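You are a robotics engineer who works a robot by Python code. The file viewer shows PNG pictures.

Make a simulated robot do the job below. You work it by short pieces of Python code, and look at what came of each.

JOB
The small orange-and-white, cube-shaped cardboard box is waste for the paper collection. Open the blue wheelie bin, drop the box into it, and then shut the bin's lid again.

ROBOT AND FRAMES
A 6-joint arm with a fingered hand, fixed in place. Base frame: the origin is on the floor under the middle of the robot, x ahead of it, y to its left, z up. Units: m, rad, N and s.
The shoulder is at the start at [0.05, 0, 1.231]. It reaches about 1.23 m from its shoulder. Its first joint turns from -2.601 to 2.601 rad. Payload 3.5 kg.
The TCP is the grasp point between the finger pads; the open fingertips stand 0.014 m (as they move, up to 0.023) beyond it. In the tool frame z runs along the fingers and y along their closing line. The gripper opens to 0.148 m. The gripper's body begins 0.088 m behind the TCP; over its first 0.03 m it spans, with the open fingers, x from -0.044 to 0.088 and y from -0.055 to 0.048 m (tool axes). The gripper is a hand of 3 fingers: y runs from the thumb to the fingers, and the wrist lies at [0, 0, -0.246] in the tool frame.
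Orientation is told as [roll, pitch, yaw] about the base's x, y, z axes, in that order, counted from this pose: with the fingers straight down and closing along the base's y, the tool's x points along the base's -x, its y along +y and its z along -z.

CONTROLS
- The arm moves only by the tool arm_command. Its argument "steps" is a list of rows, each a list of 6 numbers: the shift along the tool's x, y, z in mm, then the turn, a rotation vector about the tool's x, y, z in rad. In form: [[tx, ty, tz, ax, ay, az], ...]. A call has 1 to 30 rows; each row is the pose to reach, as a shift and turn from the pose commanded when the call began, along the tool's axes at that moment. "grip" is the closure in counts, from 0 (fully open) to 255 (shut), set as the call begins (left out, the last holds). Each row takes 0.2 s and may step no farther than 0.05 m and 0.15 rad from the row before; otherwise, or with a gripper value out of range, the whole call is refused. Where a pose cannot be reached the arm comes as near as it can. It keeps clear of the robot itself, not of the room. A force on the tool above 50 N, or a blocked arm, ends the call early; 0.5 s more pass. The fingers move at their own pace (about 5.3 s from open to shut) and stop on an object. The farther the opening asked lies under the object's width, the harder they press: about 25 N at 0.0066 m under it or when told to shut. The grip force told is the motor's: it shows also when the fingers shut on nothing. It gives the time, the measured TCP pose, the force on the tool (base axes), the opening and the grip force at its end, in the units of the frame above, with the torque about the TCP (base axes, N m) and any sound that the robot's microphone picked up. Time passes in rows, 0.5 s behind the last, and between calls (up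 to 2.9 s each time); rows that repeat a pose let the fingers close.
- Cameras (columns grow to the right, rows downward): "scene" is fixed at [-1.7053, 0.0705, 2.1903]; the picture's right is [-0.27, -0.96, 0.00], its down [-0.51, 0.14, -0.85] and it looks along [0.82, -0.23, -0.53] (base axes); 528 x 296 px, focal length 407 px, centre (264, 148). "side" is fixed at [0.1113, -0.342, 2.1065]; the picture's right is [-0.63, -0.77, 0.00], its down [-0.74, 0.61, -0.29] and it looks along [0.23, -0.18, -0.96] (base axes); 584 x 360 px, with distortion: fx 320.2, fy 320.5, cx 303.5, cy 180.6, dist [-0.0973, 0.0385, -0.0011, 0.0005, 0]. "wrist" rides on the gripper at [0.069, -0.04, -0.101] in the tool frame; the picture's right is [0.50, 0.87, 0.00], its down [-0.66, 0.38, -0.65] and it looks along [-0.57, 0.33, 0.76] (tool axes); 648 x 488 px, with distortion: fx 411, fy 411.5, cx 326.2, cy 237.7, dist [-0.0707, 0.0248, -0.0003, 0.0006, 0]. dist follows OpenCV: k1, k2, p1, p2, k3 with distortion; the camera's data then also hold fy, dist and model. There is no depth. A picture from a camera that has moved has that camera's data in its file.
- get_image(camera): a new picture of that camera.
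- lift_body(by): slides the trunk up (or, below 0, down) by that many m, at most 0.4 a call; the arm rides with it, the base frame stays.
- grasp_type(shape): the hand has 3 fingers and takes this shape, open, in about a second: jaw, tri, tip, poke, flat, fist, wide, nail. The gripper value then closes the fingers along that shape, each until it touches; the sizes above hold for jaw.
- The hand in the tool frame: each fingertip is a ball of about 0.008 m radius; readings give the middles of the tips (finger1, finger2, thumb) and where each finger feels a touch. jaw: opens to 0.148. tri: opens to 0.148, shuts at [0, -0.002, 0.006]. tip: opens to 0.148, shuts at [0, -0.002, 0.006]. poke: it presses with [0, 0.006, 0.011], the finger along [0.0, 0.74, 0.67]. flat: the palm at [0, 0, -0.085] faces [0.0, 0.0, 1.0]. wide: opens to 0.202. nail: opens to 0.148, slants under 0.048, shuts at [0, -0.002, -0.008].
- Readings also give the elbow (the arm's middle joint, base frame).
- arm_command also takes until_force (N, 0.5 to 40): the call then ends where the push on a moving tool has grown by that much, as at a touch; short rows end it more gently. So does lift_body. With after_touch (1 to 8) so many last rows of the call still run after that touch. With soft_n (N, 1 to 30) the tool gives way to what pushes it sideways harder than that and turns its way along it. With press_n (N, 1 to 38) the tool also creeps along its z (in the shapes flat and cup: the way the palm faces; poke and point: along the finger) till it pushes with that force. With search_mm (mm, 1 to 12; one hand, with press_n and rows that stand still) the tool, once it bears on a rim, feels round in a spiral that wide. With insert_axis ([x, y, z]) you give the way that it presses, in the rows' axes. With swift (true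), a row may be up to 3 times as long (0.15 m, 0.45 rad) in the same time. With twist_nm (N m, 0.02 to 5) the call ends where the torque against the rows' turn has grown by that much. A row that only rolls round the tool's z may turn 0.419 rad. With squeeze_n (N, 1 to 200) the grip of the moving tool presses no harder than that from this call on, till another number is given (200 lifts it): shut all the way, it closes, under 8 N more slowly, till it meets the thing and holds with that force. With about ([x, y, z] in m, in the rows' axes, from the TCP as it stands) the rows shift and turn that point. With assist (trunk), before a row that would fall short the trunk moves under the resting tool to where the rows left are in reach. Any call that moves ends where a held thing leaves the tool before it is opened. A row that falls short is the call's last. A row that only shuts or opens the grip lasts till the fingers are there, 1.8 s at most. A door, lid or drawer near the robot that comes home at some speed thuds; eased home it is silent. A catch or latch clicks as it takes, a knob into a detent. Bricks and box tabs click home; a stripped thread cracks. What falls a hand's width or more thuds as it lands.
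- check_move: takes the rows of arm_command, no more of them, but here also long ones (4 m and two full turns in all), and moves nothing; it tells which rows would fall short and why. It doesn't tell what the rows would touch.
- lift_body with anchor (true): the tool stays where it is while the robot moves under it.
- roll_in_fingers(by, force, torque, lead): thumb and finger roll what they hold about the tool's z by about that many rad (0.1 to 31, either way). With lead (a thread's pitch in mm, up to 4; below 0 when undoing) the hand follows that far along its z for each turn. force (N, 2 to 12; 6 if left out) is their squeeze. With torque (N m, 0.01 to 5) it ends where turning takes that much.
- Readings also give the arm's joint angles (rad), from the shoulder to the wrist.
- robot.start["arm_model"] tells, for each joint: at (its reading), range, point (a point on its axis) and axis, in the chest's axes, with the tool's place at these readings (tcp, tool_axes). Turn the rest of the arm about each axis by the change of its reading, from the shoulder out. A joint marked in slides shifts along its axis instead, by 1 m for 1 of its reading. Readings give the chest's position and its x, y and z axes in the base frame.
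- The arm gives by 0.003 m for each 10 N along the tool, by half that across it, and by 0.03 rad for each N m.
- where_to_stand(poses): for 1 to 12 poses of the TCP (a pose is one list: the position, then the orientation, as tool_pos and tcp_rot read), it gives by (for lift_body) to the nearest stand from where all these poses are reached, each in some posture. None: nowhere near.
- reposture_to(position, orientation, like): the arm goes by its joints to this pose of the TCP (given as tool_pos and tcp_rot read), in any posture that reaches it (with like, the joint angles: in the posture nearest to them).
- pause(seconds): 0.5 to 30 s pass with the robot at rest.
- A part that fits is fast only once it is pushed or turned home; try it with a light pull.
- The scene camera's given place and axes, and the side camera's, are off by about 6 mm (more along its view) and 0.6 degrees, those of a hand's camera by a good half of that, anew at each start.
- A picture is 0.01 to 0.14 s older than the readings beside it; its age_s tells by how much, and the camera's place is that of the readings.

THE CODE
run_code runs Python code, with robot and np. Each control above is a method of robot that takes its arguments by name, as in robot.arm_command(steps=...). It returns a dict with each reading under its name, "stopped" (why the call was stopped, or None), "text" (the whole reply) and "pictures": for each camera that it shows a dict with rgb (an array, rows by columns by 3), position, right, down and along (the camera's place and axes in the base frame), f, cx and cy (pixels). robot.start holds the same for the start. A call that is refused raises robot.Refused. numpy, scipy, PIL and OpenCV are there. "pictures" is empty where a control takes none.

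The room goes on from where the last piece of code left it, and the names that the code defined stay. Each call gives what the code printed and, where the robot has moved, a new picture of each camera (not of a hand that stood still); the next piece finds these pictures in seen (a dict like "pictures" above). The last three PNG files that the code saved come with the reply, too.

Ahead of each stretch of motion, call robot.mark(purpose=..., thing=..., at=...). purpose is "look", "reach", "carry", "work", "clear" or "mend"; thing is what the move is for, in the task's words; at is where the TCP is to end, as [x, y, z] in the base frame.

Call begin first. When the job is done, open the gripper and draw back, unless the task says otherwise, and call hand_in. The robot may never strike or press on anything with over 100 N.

Request:
begin()

```text
The code runs in /workdir/runs/start0.
time_s: 0.0
tool_pos: [0.8696, -0.1521, 0.9854]
tcp_rot: [0.001, -0.001, -0.001]
wrist_force: [0.8, -0.5, -0.1]
torque: [-0.02, 0.0, 0.0]
opening: 0.1479
grip_force: 0.0
shape: jaw
fingertips: [[0.0708, 0.0413, 0.0056], [-0.0709, 0.0413, 0.006], [0.0005, -0.082, 0.0059]]
joint angles: [0.183, 0.0, 0.182, 0.211, 0.0, -1.571, -1.754]
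elbow: [0.7722, -0.1314, 1.2298]
trunk travel left (down, up): [-0.746, 0.224]
chest position: [0.0007, -0.0001, 1.2318]
chest axes: [[1.0, 0.0, 0.0], [0.0, 1.0, 0.0], [0.0, 0.0, 1.0]]
at 0 s; pictures: scene, wrist, side
```

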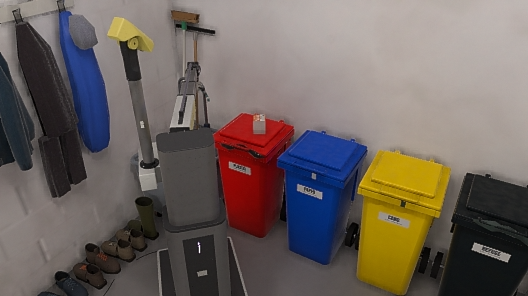

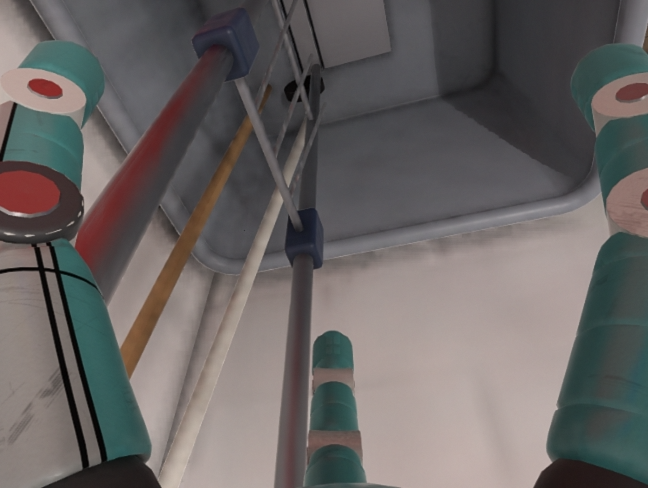

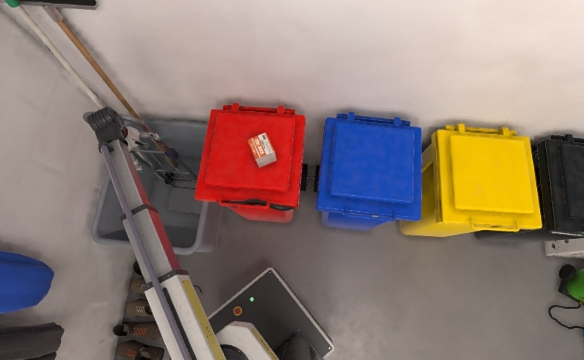

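```python
import json
from PIL import Image
S=robot.start
print(S.keys())
print(S['arm_model'])
P=S['pictures']
for k,v in P.items():
    print(k,{a:b for a,b in v.items() if a!='rgb'})
def crop(p,box,scale,name):
    im=Image.fromarray(p['rgb']).crop(box)
    im=im.resize((im.width*scale,im.height*scale),Image.BICUBIC); im.save(name)
crop(P['side'],(180,80,440,250),5,'a.png')
crop(P['scene'],(200,95,390,275),6,'b.png')
crop(P['scene'],(0,0,264,296),4,'c.png')
```

```text
dict_keys(['stopped', 'text', 'time_s', 'tool_pos', 'tcp_rot', 'wrist_force', 'torque', 'opening', 'grip_force', 'shape', 'fingertips', 'joint angles', 'elbow', 'trunk travel left (down, up)', 'chest position', 'chest axes', 'pictures', 'arm_model'])
{'at': [0.18413, 0.0, 0.18169, 0.21188, 0.0, -1.57045, -1.75475], 'range': [[-2.56563, 2.56563], [0.0, 0.0], [0.0, 0.27925], [0.0, 0.27925], [-2.86234, 2.86234], [-2.00713, 2.00713], [-3.00197, 3.00197]], 'point': [[0.05, 0.0, -0.1099], [0.05, 0.0, 0.0001], [0.5432, -0.0919, 0.0001], [0.7712, -0.1343, 0.0001], [0.7712, -0.1343, 0.0001], [0.8695, -0.1526, 0.0001], [0.8695, -0.1526, -0.0649]], 'axis': [[0.0, 0.0, -1.0], [0.0, 0.0, 0.0], [0.9831, -0.183, 0.0], [0.9831, -0.183, 0.0], [0.9831, -0.183, 0.0], [-0.183, -0.9831, 0.0], [0.0004, 0.0, -1.0]], 'slides': [False, False, True, True, False, False, False], 'tcp': [0.8696, -0.1526, -0.2456], 'tool_axes': [[-1.0, 0.0, -0.0004], [0.0, 1.0, 0.0], [0.0004, 0.0, -1.0]]}
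scene {'position': array([-1.7053,  0.0705,  2.1903]), 'right': array([-0.2705, -0.9627,  0.    ]), 'down': array([-0.5117,  0.1438, -0.8471]), 'along': array([ 0.8155, -0.2291, -0.5315]), 'f': 406.6, 'cx': 264.0, 'cy': 148.0, 'age_s': 0.038}
wrist {'position': array([ 0.8019, -0.1921,  1.086 ]), 'right': array([-5.006e-01,  8.656e-01, -2.000e-04]), 'down': array([0.6543, 0.3785, 0.6547]), 'along': array([ 0.5668,  0.3275, -0.7559]), 'f': 411.0, 'cx': 326.2, 'cy': 237.7, 'fy': 411.5, 'dist': array([-0.0707,  0.0248, -0.0003,  0.0006,  0.    ]), 'model': 'radial', 'age_s': 0.036}
side {'position': array([ 0.1113, -0.342 ,  2.1065]), 'right': array([-0.6346, -0.7729,  0.    ]), 'down': array([-0.7394,  0.6071, -0.2911]), 'along': array([ 0.225 , -0.1847, -0.9567]), 'f': 320.2, 'cx': 303.5, 'cy': 180.6, 'fy': 320.5, 'dist': array([-0.0973,  0.0385, -0.0011,  0.0005,  0.    ]), 'model': 'radial', 'age_s': 0.031}
at 0 s; pictures: a.png, b.png, c.png
```

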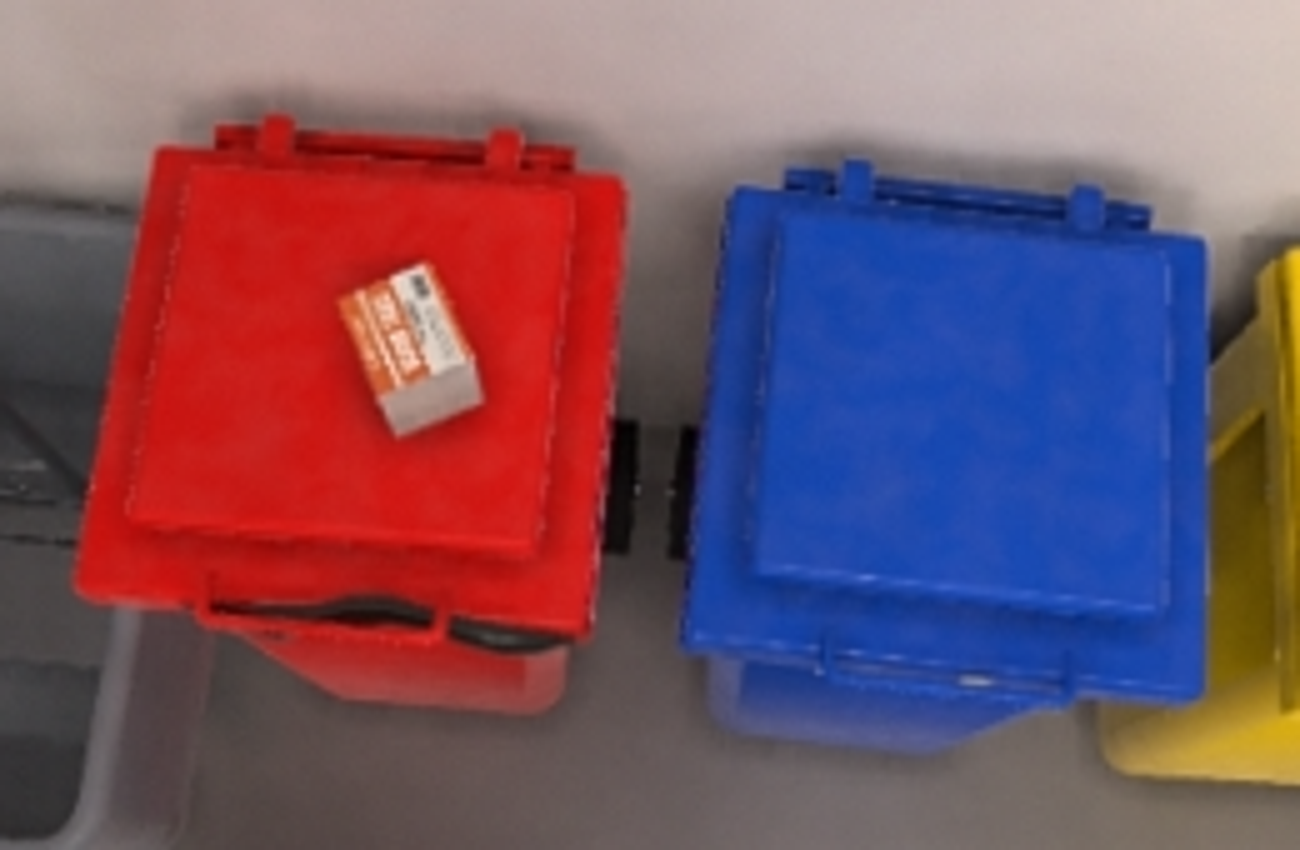

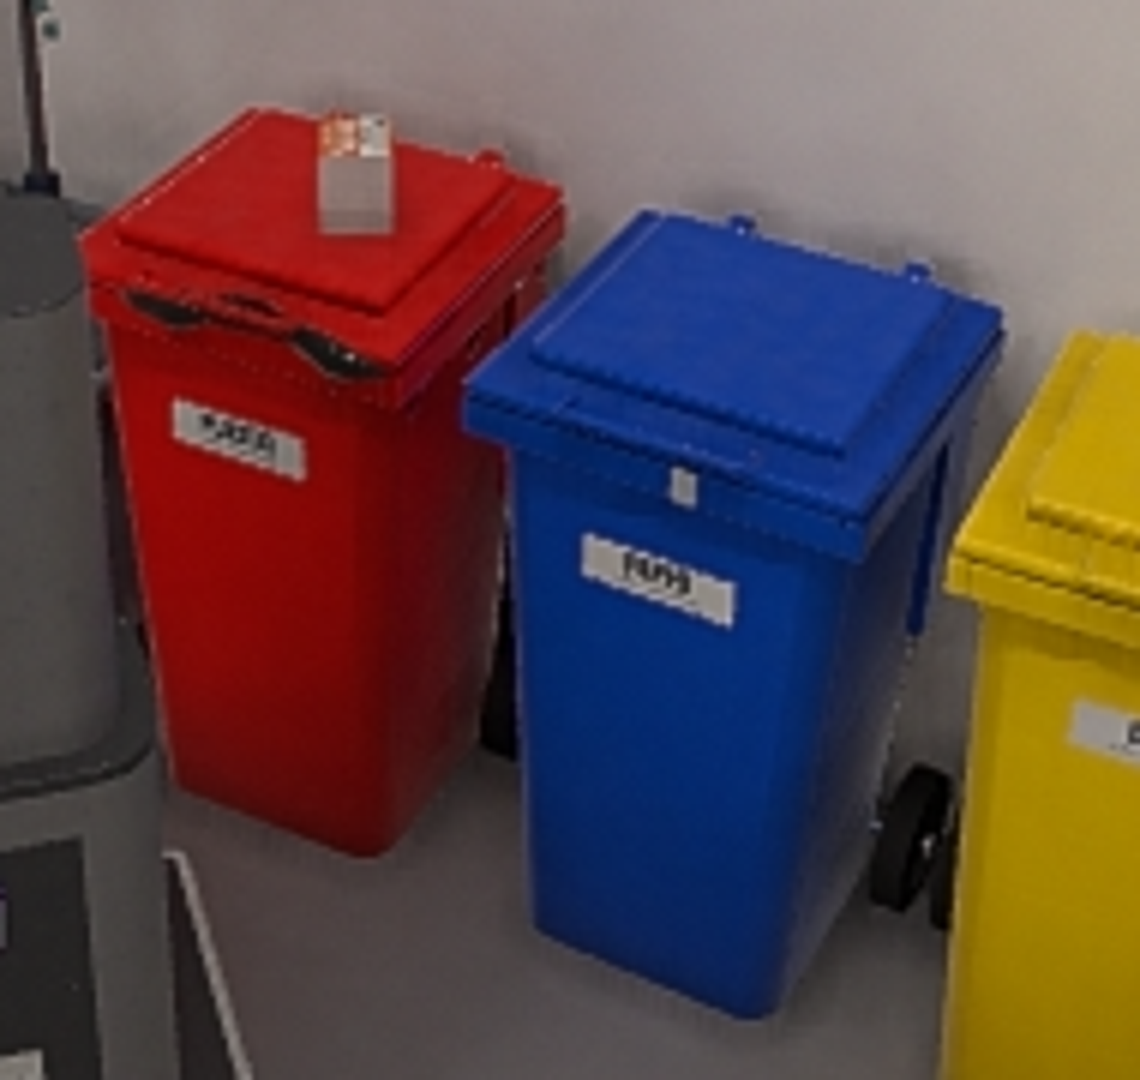

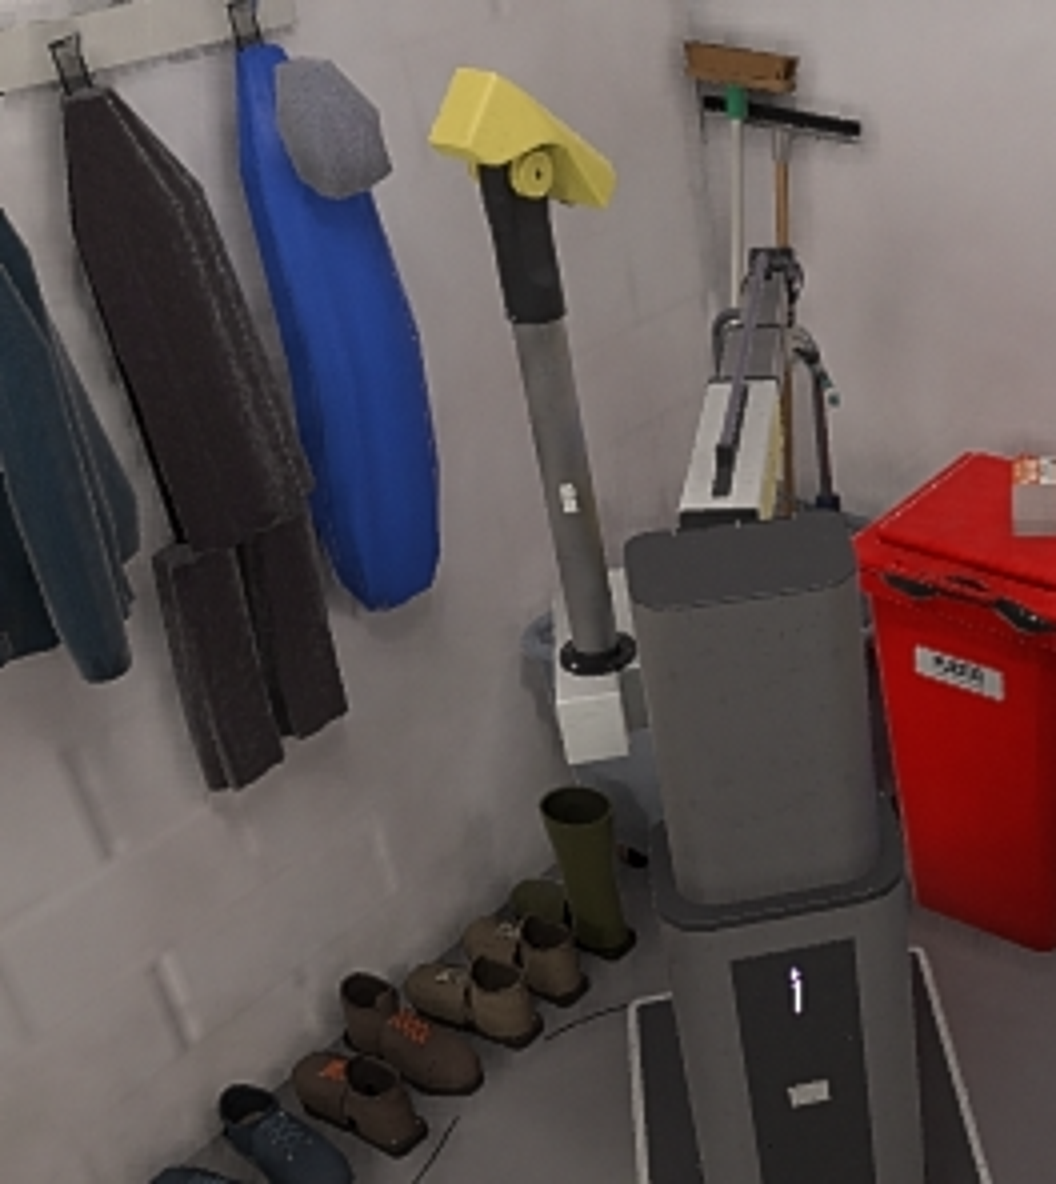

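```python
import cv2
from scipy.spatial.transform import Rotation as Rot
np.set_printoptions(precision=4,suppress=True)
def ray(p,u,v):
    K=np.array([[p['f'],0,p['cx']],[0,p.get('fy',p['f']),p['cy']],[0,0,1]])
    d=np.array(p.get('dist',np.zeros(5)),float)
    x=cv2.undistortPointsIter(np.array([[[u,v]]],float),K,d,None,None,(3,100,1e-9))[0,0]
    r=x[0]*np.array(p['right'])+x[1]*np.array(p['down'])+np.array(p['along'])
    return np.array(p['position'],float),r/np.linalg.norm(r)
def proj(p,X):
    X=np.atleast_2d(np.array(X,float))
    K=np.array([[p['f'],0,p['cx']],[0,p.get('fy',p['f']),p['cy']],[0,0,1]])
    d=np.array(p.get('dist',np.zeros(5)),float)
    R=np.array([p['right'],p['down'],p['along']])
    Xc=(X-p['position'])@R.T
    return cv2.projectPoints(Xc,np.zeros(3),np.zeros(3),K,d)[0][:,0,:]
def tri(*rs):
    A=np.zeros((3,3));b=np.zeros(3)
    for o,d in rs:
        M=np.eye(3)-np.outer(d,d);A+=M;b+=M@o
    X=np.linalg.solve(A,b)
    return X,[float(np.linalg.norm(np.cross(X-o,d))) for o,d in rs]
def onz(r,z):
    o,d=r;return o+d*(z-o[2])/d[2]
sd=lambda u,v:ray(P['side'],180+u/5-0.5,80+v/5-0.5)
sc=lambda u,v:ray(P['scene'],200+u/6-0.5,95+v/6-0.5)
pts={'blue FL':((683,642),(466,382)),'blue FR':((1203,697),(864,518)),'blue BR':((1205,238),(1002,310)),'blue BL':((735,187),(640,210)),
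'bl top FL':((757,570),(534,345)),'bl top FR':((1163,610),(843,443)),'bl top BR':((1167,252),(948,293)),
'hingeL':((857,165),(742,220)),'hingeR':((1088,190),(920,268)),
'red FL':((75,592),(82,238)),'red FR':((590,635),(395,368)),'red BR':((625,178),(562,188)),
'red top FL':((130,517),(120,232)),'red top FR':((535,552),(385,302)),
'box top1':((338,300),(322,117)),'box top2':((428,262),(388,115)),'box top3':((472,360),(391,156)),'box top4':((380,397),(319,157)),'box bot3':((483,402),(393,234)),'box bot4':((398,437),(322,234))}
X={}
for k,(a,b) in pts.items():
    X[k],e=tri(sd(*a),sc(*b));print(k,X[k],np.round(e,4))
```

```text
blue FL [ 0.292  -0.5671  0.8001] [0.0078 0.0078]
blue FR [-0.0211 -0.8728  0.7886] [0.004 0.004]
blue BR [ 0.2772 -1.176   0.7935] [0.0031 0.0031]
blue BL [ 0.5876 -0.874   0.7953] [0.0043 0.0043]
bl top FL [ 0.2962 -0.645   0.8296] [0.0044 0.0044]
bl top FR [ 0.0561 -0.884   0.8224] [0.0029 0.0029]
bl top BR [ 0.2861 -1.1163  0.8219] [0.0008 0.0008]
hingeL [ 0.534  -0.9777  0.7947] [0.0054 0.0054]
hingeR [ 0.3804 -1.1272  0.7942] [0.005 0.005]
red FL [ 0.6267 -0.2141  0.8456] [0.0216 0.0216]
red FR [ 0.3474 -0.5094  0.7933] [0.0053 0.0053]
red BR [ 0.6571 -0.8016  0.7983] [0.005 0.005]
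red top FL [ 0.6663 -0.2734  0.8189] [0.0103 0.0103]
red top FR [ 0.424  -0.517   0.8274] [0.0082 0.0082]
box top1 [ 0.6629 -0.511   0.9306] [0.0079 0.0079]
box top2 [ 0.6432 -0.5847  0.9323] [0.0056 0.0056]
box top3 [ 0.5541 -0.5617  0.9295] [0.0068 0.0068]
box top4 [ 0.5757 -0.4864  0.9285] [0.0067 0.0067]
box bot3 [ 0.5549 -0.5638  0.8306] [0.0073 0.0073]
box bot4 [ 0.5754 -0.4881  0.8315] [0.0068 0.0068]
at 0 s; pictures: none, as the robot has not moved
```

```python
for rows in ([[0,0,-30,0,0,0]],[[0,0,-100,0,0,0]],[[0,0,-200,0,0,0]],[[0,0,-300,0,0,0]],[[0,0,300,0,0,0]]):
    print(rows,robot.check_move(steps=rows)['text'])
# average several pictures to cut the grain
def avg(cam,n=8):
    ps=[robot.get_image(camera=cam)['pictures'][cam] for i in range(n)]
    p=dict(ps[0]);p['rgb']=np.mean([q['rgb'].astype(float) for q in ps],0).round().astype(np.uint8);return p
A={'side':avg('side'),'scene':avg('scene')}
def crop(p,box,scale,name,gamma=1):
    a=(255*(p['rgb']/255.)**gamma).astype(np.uint8)
    im=Image.fromarray(a).crop(box)
    im=im.resize((int(im.width*scale),int(im.height*scale)),Image.BICUBIC); im.save(name)
crop(A['side'],(0,0,584,360),2.5,'a.png',0.7)
crop(A['scene'],(0,0,528,296),3,'b.png',0.7)
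crop(A['side'],(305,100,435,240),9,'c.png',0.7)
```

```text
[[0, 0, -30, 0, 0, 0]] would fall short: row 1 (row 1: the arm can't take that pose from this posture; short by 0.031 m and 0.0 rad; no clear posture reaches the last pose from here; with assist the robot looks for a place from which the rows are in reach)
fingertips at the last pose, as now bent (base frame): [[0.799, -0.112, 1.009], [0.941, -0.112, 1.009], [0.87, -0.235, 1.009]]
[[0, 0, -100, 0, 0, 0]] would fall short: row 1 (row 1: the arm can't take that pose from this posture; short by 0.101 m and 0.0 rad; the last pose is in reach with the trunk moved by 0.1 m; with assist the robot looks for a place from which the rows are in reach)
fingertips at the last pose, as now bent (base frame): [[0.799, -0.112, 1.079], [0.941, -0.112, 1.079], [0.87, -0.235, 1.079]]
[[0, 0, -200, 0, 0, 0]] would fall short: row 1 (row 1: the arm can't take that pose from this posture; short by 0.201 m and 0.0 rad; the last pose is in reach with the trunk moved by 0.2 m; with assist the robot looks for a place from which the rows are in reach)
fingertips at the last pose, as now bent (base frame): [[0.799, -0.112, 1.179], [0.941, -0.112, 1.179], [0.87, -0.235, 1.179]]
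[[0, 0, -300, 0, 0, 0]] would fall short: row 1 (row 1: the arm can't take that pose from this posture; short by 0.301 m and 0.0 rad; no clear posture reaches the last pose from here; with assist the robot looks for a place from which the rows are in reach)
fingertips at the last pose, as now bent (base frame): [[0.798, -0.112, 1.279], [0.94, -0.112, 1.279], [0.869, -0.235, 1.279]]
[[0, 0, 300, 0, 0, 0]] would fall short: row 1 (row 1: the arm can't take that pose from this posture; short by 0.299 m and 0.0 rad; the last pose is in reach with the trunk moved by -0.3 m; with assist the robot looks for a place from which the rows are in reach)
fingertips at the last pose, as now bent (base frame): [[0.799, -0.112, 0.679], [0.941, -0.112, 0.679], [0.87, -0.235, 0.679]]
at 0 s; pictures: scene, wrist, side, a.png, b.png, c.png
```

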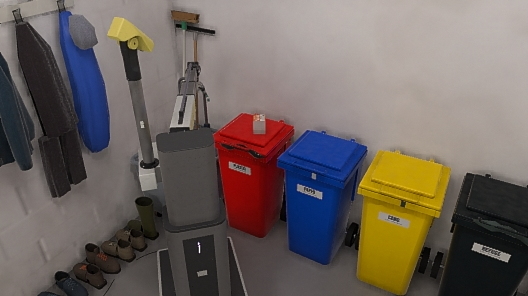

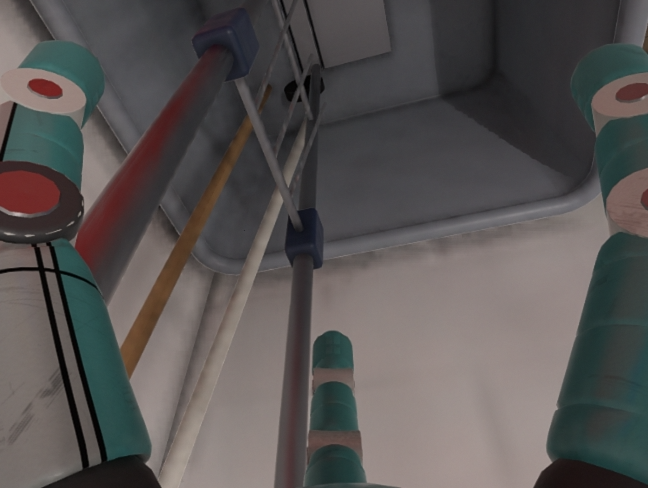

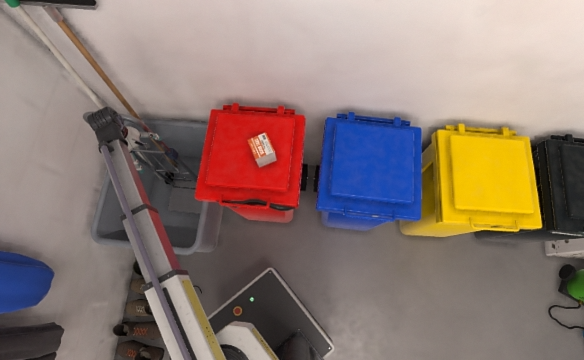

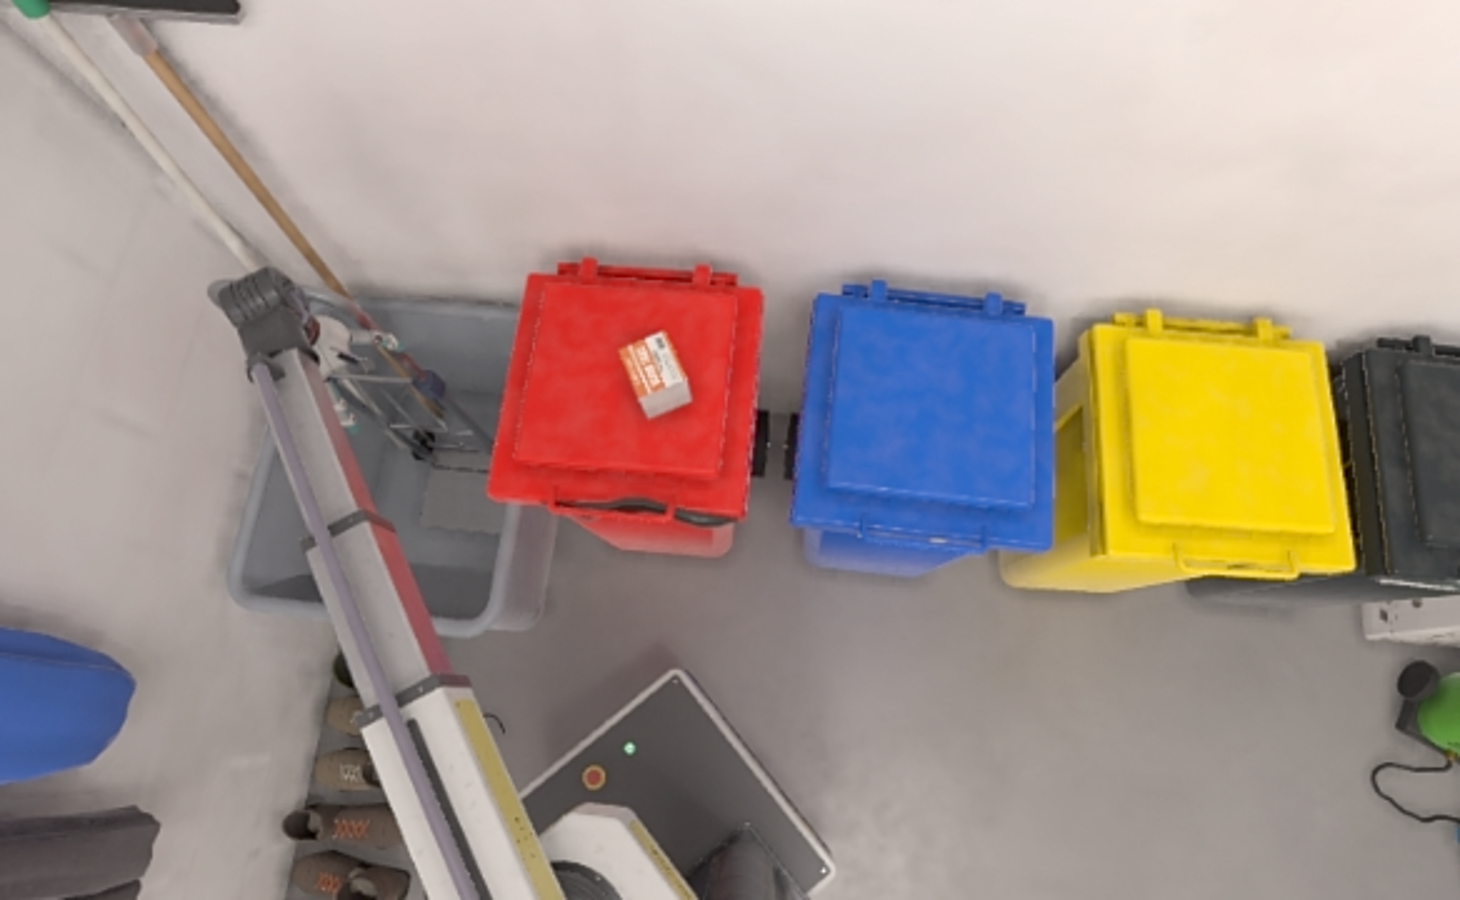

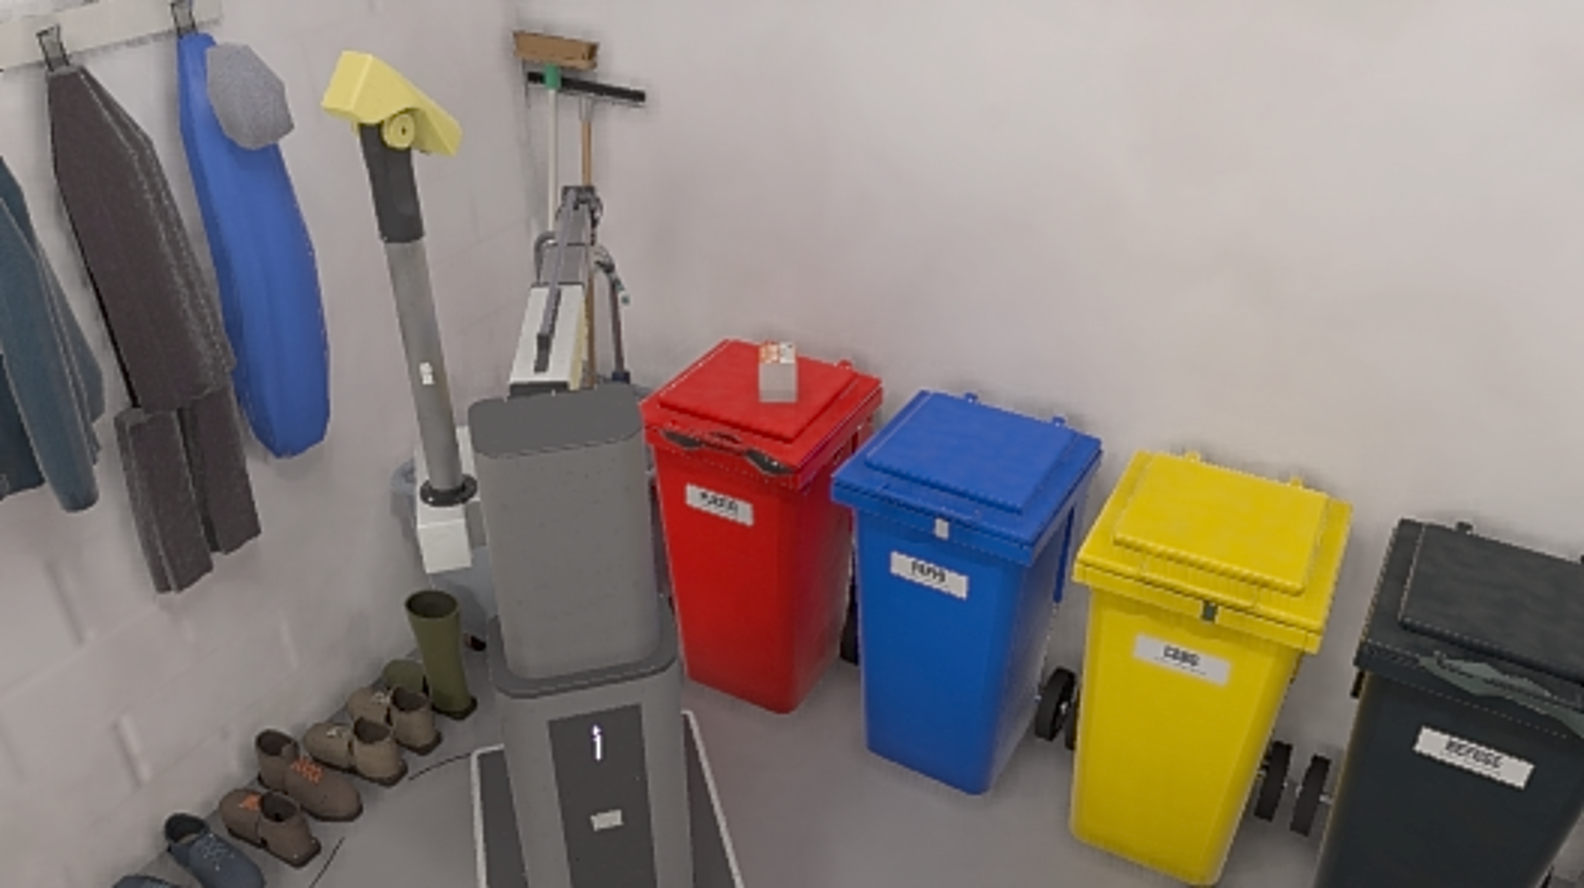

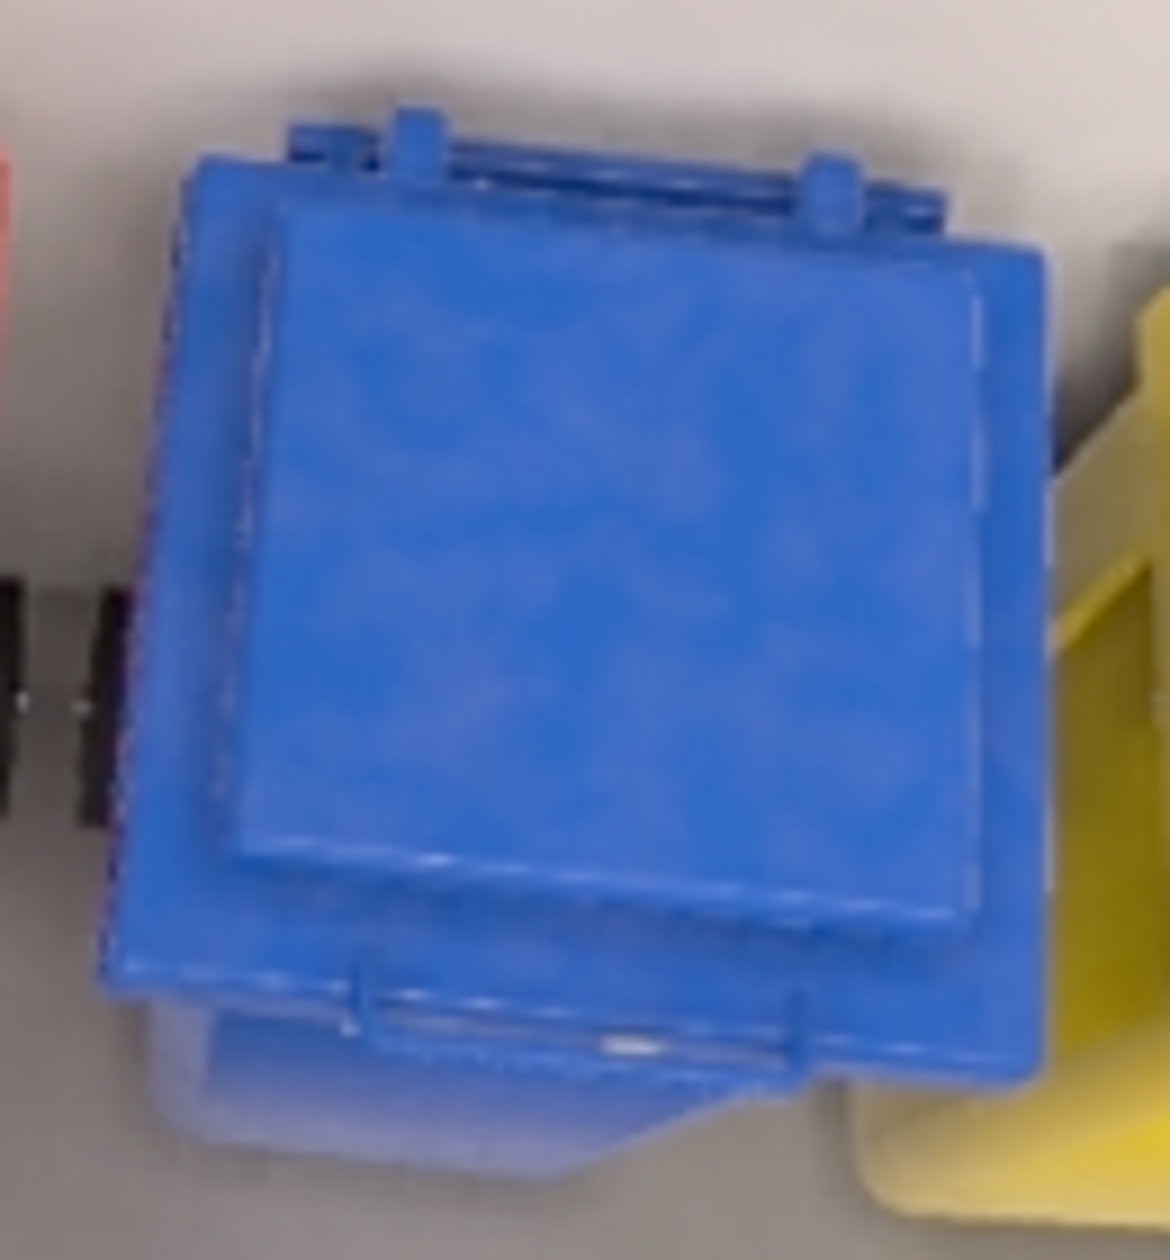

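```python
U=np.array([0.700,-0.714,0]);U/=np.linalg.norm(U);V=np.array([-U[1],U[0],0]);Z=np.array([0,0,1.])
H0=np.array([0.457,-1.052,0])
B=lambda x:np.array([(x-H0)@U,(x-H0)@V,x[2]])
W=lambda u,v,z:H0+u*U+v*V+z*Z
for k in X: print(k,B(X[k]))
print('shoulder',B(np.array([0.05,0,0])))
print('wall side',B(onz(ray(A['side'],310.5,165),0)))
print('wall scene',B(onz(ray(A['scene'],1305/3,775/3),0)))
print('pole clamp',tri(ray(P['wrist'],226,42),ray(A['side'],172,153),ray(A['scene'],207,126)))
crop(A['scene'],(270,120,460,230),8,'a.png',0.7)
crop(A['scene'],(320,200,470,296),8,'b.png',0.7)
crop(A['side'],(190,170,560,250),4.5,'c.png',0.8)
```

```text
blue FL [-0.4617  0.2216  0.8001]
blue FR [-0.4627 -0.2159  0.7886]
blue BR [-0.0374 -0.2152  0.7935]
blue BL [-0.0357  0.2179  0.7953]
bl top FL [-0.4032  0.1701  0.8296]
bl top FR [-0.4006 -0.1686  0.8224]
bl top BR [-0.0737 -0.167   0.8219]
hingeL [0.0008 0.107  0.7947]
hingeR [ 0.0001 -0.1074  0.7942]
red FL [-0.4795  0.7077  0.8456]
red FR [-0.4642  0.3016  0.7933]
red BR [-0.0387  0.3182  0.7983]
red top FL [-0.4095  0.6945  0.8189]
red top FR [-0.4051  0.351   0.8274]
box top1 [-0.2422  0.5258  0.9306]
box top2 [-0.2033  0.4602  0.9323]
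box top3 [-0.2821  0.4126  0.9295]
box top4 [-0.3207  0.4807  0.9285]
box bot3 [-0.28    0.4117  0.8306]
box bot4 [-0.3197  0.4793  0.8315]
shoulder [-1.0361  0.4458  0.    ]
wall side [0.0065 0.2829 0.    ]
wall scene [ 0.0405 -0.8001  0.    ]
pole clamp (array([ 0.9205, -0.2218,  0.7448]), [0.007084568787056112, 0.004497158369416935, 0.011399293564023487])
at 0 s; pictures: a.png, b.png, c.png
```

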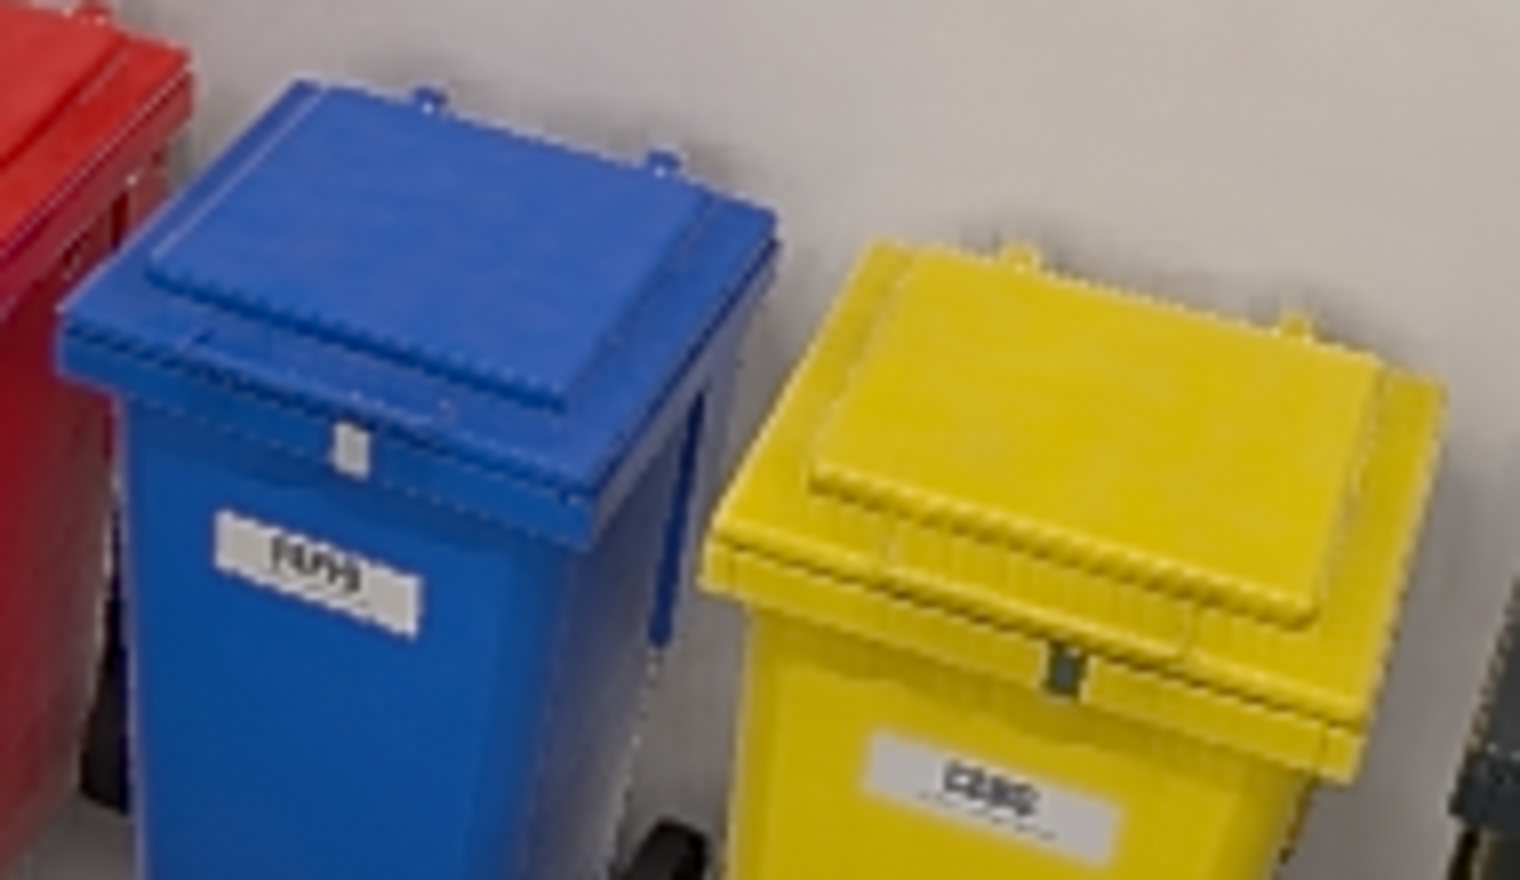

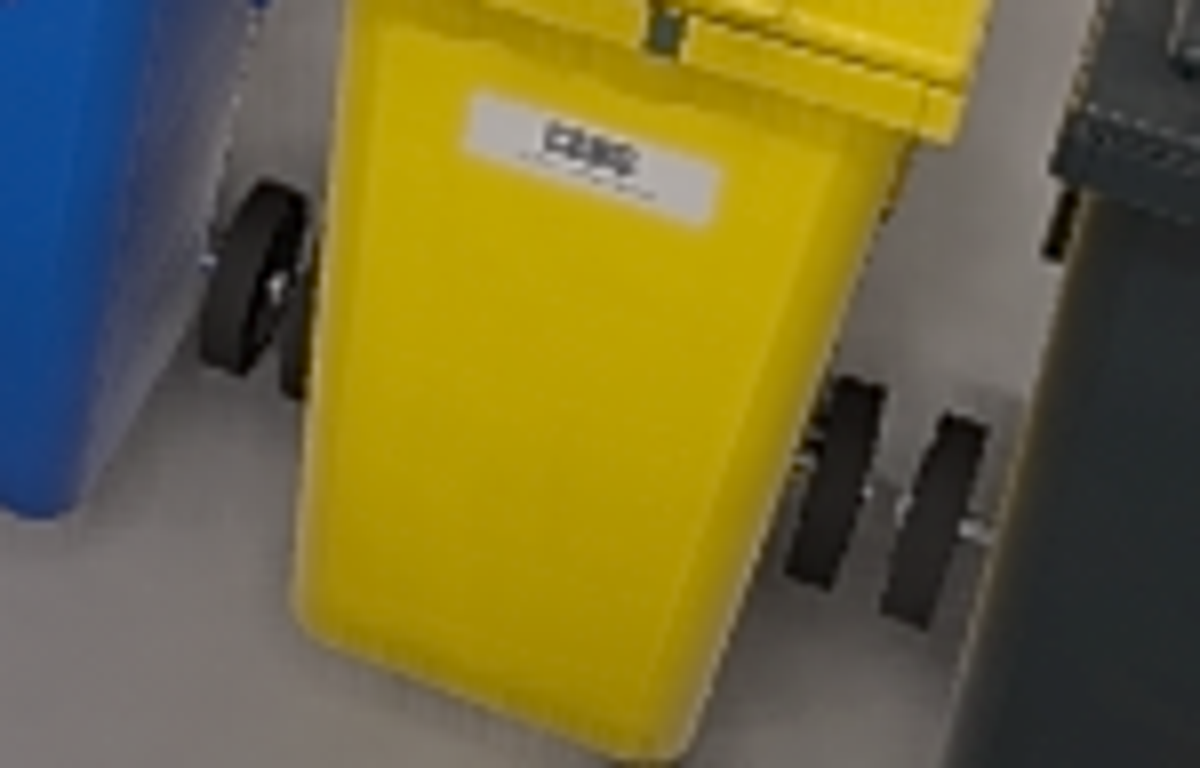

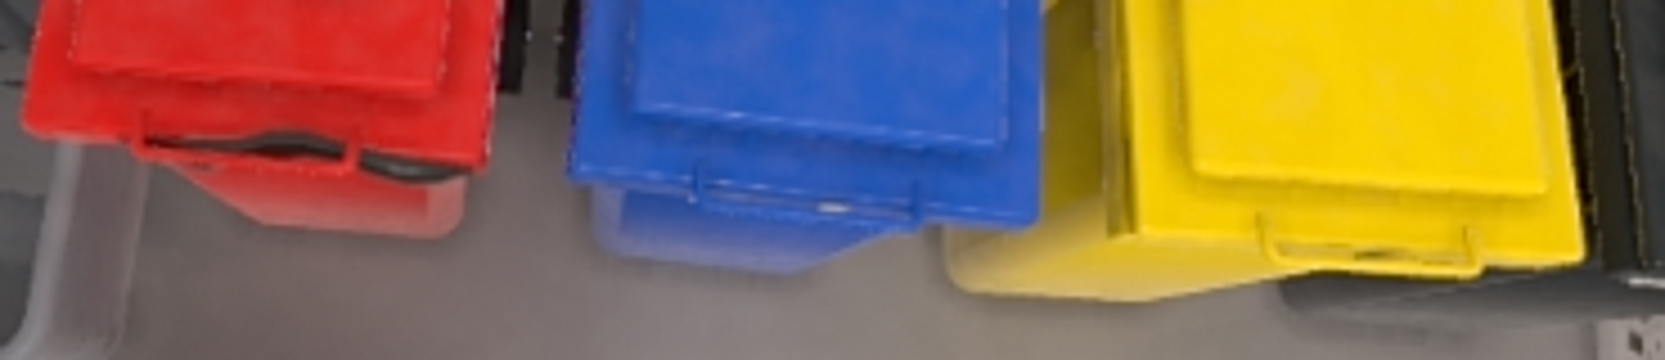

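```python
def stretch(p,box,scale,name,lo,hi):
    a=p['rgb'].astype(float);a=np.clip((a-lo)/(hi-lo),0,1)*255
    im=Image.fromarray(a.astype(np.uint8)).crop(box)
    im=im.resize((int(im.width*scale),int(im.height*scale)),Image.BICUBIC); return im
from PIL import ImageDraw
def overlay(im,p,box,scale,lines,col=(0,255,0)):
    d=ImageDraw.Draw(im)
    for L in lines:
        q=(proj(p,L)+0.5-np.array(box[:2]))*scale
        d.line([tuple(x) for x in q],fill=col,width=1)
    return im
A={'side':avg('side',20),'scene':avg('scene',20)}
box=(290,135,335,205);im=stretch(A['side'],box,14,'',40,140)
overlay(im,A['side'],box,14,[[W(u,v,0) for v in np.linspace(0.3,0.45,5)] for u in (0,0.05,0.1,0.15,0.2)]).save('a.png')
box=(335,205,460,290);im=stretch(A['scene'],box,11,'',50,120)
overlay(im,A['scene'],box,11,[[W(u,v,0) for v in np.linspace(-0.3,-0.78,5)] for u in (0,0.05,0.1,0.15,0.2)]).save('b.png')
x,e=tri(ray(A['scene'],214.5,31.5),ray(A['side'],95.5,3));print('squeegee',B(x),e)
x,e=tri(ray(A['side'],84,116),ray(P['wrist'],205,268));print('tub corner',B(x),e)
for uv in [(300,268),(450,238),(570,213)]: print('tub rim',B(onz(ray(P['wrist'],*uv),x[2])))
for uv in [(150,118),(205,122)]: print('tub rim side',B(onz(ray(A['side'],*uv),x[2])))
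# room corner: vertical line
for r in (ray(A['scene'],175,50),ray(P['wrist'],213,280),ray(P['wrist'],178,440),ray(A['side'],30,40)):
    print(B(r[0]),r[1]@U,r[1]@V)
```

```text
squeegee [-0.0267  0.9646  1.3713] [0.008013118529889495, 0.008013118529889545]
tub corner [-0.2292  1.1253  0.9239] [0.10297775603000357, 0.10297775603000334]
tub rim [-0.3179  1.0023  0.9239]
tub rim [-0.4006  1.0006  0.9239]
tub rim [-0.4613  0.9989  0.9239]
tub rim side [-0.1875  0.9618  0.9239]
tub rim side [-0.1835  0.7218  0.9239]
[-2.3153 -0.7582  2.1903] 0.7003717559869651 0.6423452994385435
[-0.3726  0.8483  1.086 ] 0.4323843142430201 0.6145502013198296
[-0.3726  0.8483  1.086 ] 0.5222264044271852 0.7726232905132443
[-0.749   0.2502  2.1065] 0.4436855762105619 0.6876672824590042
at 0 s; pictures: a.png, b.png
```

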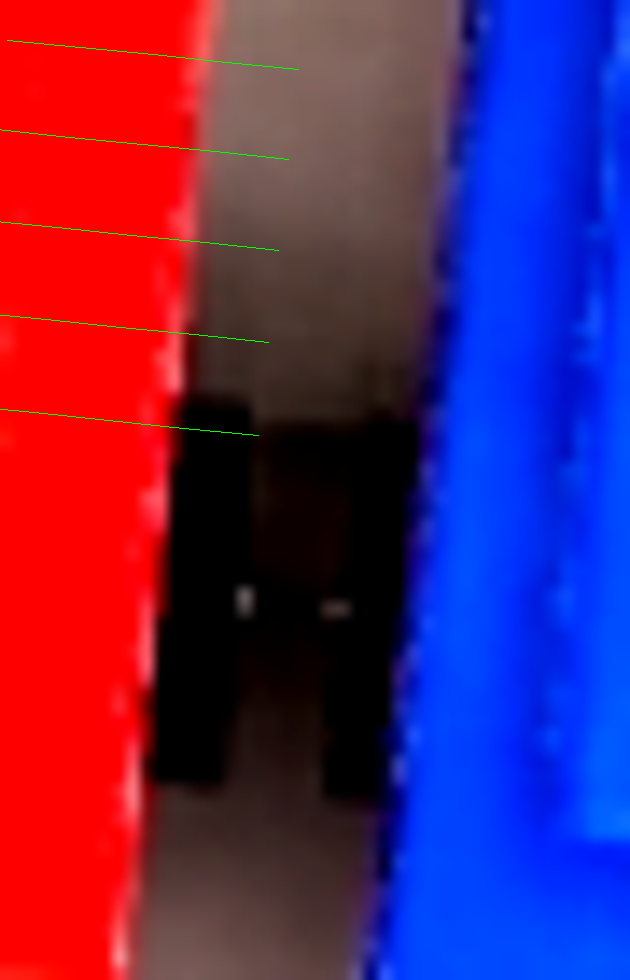

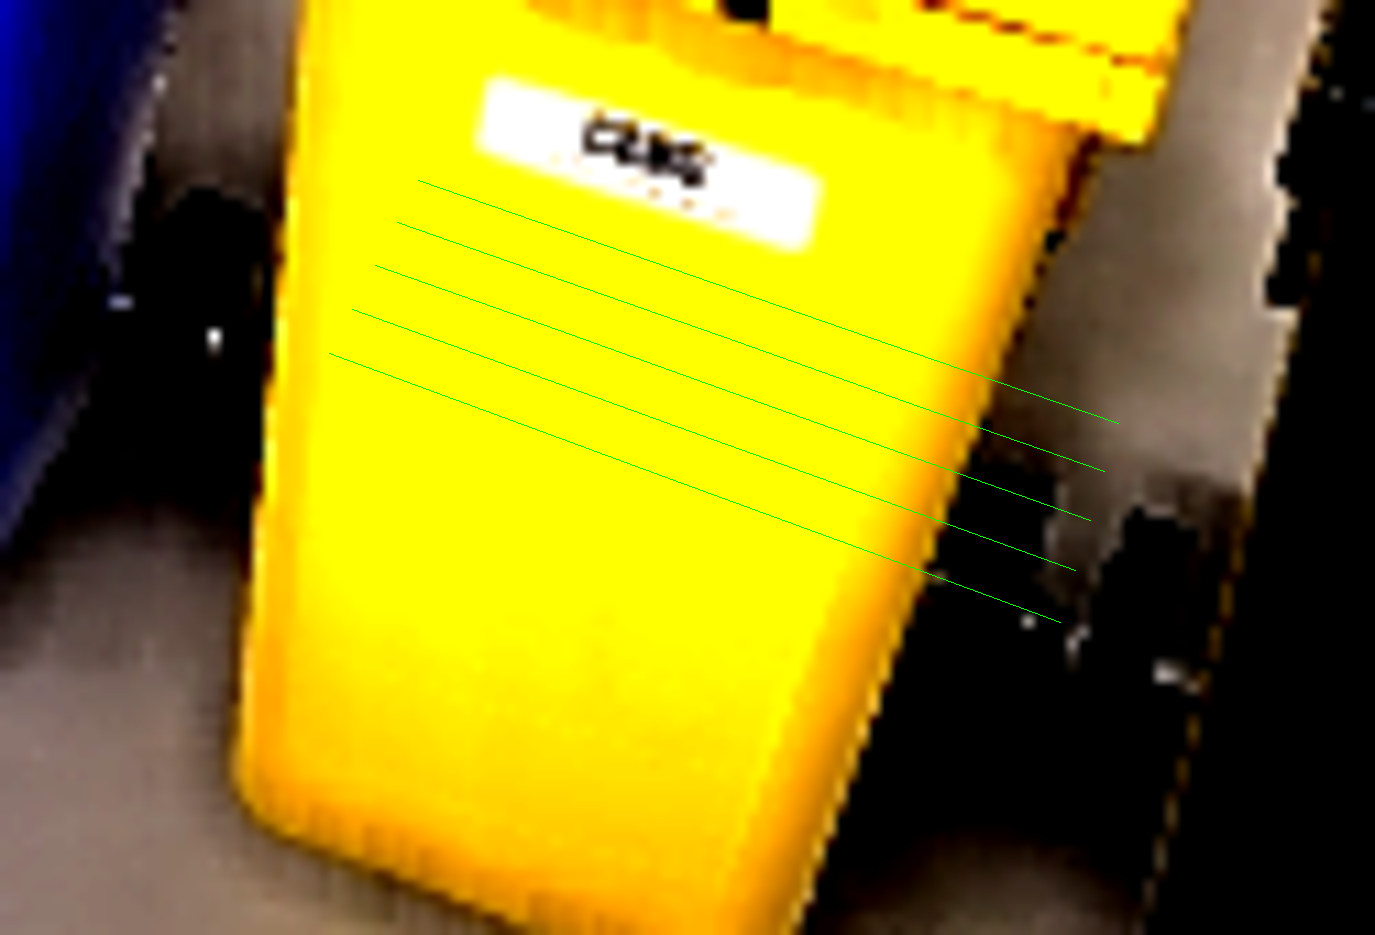

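```python
print(robot.check_move(steps=[[10*i,0,2*i,0,0,0] for i in range(1,16)])['text'])
def Rof(rpy): return Rot.from_euler('xyz',rpy).as_matrix()@np.diag([-1.,1,-1])
def rpyof(R): return Rot.from_matrix(R@np.diag([-1.,1,-1])).as_euler('xyz')
R0=Rof(S['tcp_rot']);p0=np.array(S['tool_pos'])
Wc=avg('wrist',6)
def toolray(p,u,v,R=R0,t=p0):
    o,d=ray(p,u,v);return R.T@(o-t),R.T@d
for nm,uv in {'tip':(66,78),'j3':(42,88),'j2':(20,195),'prox edge':(148,455),'prox edge2':(100,290),'mid edge':(82,140)}.items():
    o,d=toolray(Wc,*uv)
    for x0 in (0,0.009):
        print(nm,x0,o+d*(x0-o[0])/d[0])
print(proj(Wc,[p0+R0@np.array(t) for t in S['fingertips']]))
crop(Wc,(0,0,648,488),2,'a.png',0.7)
crop(A['side'],(70,90,210,210),9,'b.png',0.7)
crop(A['scene'],(150,50,240,140),11,'c.png',0.7)
```

```text
would fall short: row 2, 3, 4, 5, 6, 7, 8, 9, 10, 11, 12, 13, 14, 15 (row 2: the arm can't take that pose from this posture; short by 0.011 m and 0.0 rad; no clear posture reaches the last pose from here; with assist the robot looks for a place from which the rows are in reach)
fingertips at the last pose, as now bent (base frame): [[0.649, -0.112, 0.949], [0.791, -0.112, 0.949], [0.72, -0.235, 0.949]]
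tip 0 [ 0.     -0.0819  0.0083]
tip 0.009 [ 0.009  -0.0763 -0.0063]
j3 0 [ 0.     -0.0835 -0.0009]
j3 0.009 [ 0.009  -0.0777 -0.0142]
j2 0 [ 0.     -0.0692 -0.0374]
j2 0.009 [ 0.009  -0.0653 -0.0459]
prox edge 0 [ 0.     -0.0313 -0.0771]
prox edge 0.009 [ 0.009  -0.0324 -0.0802]
prox edge2 0 [ 0.     -0.0479 -0.0521]
prox edge2 0.009 [ 0.009  -0.0469 -0.0586]
mid edge 0 [ 0.     -0.0678 -0.0139]
mid edge 0.009 [ 0.009  -0.0641 -0.0254]
[[598.2236  83.5598]
 [328.2698 351.7369]
 [ 61.6229  79.3679]]
at 0 s; pictures: scene, wrist, side, a.png, b.png, c.png
```

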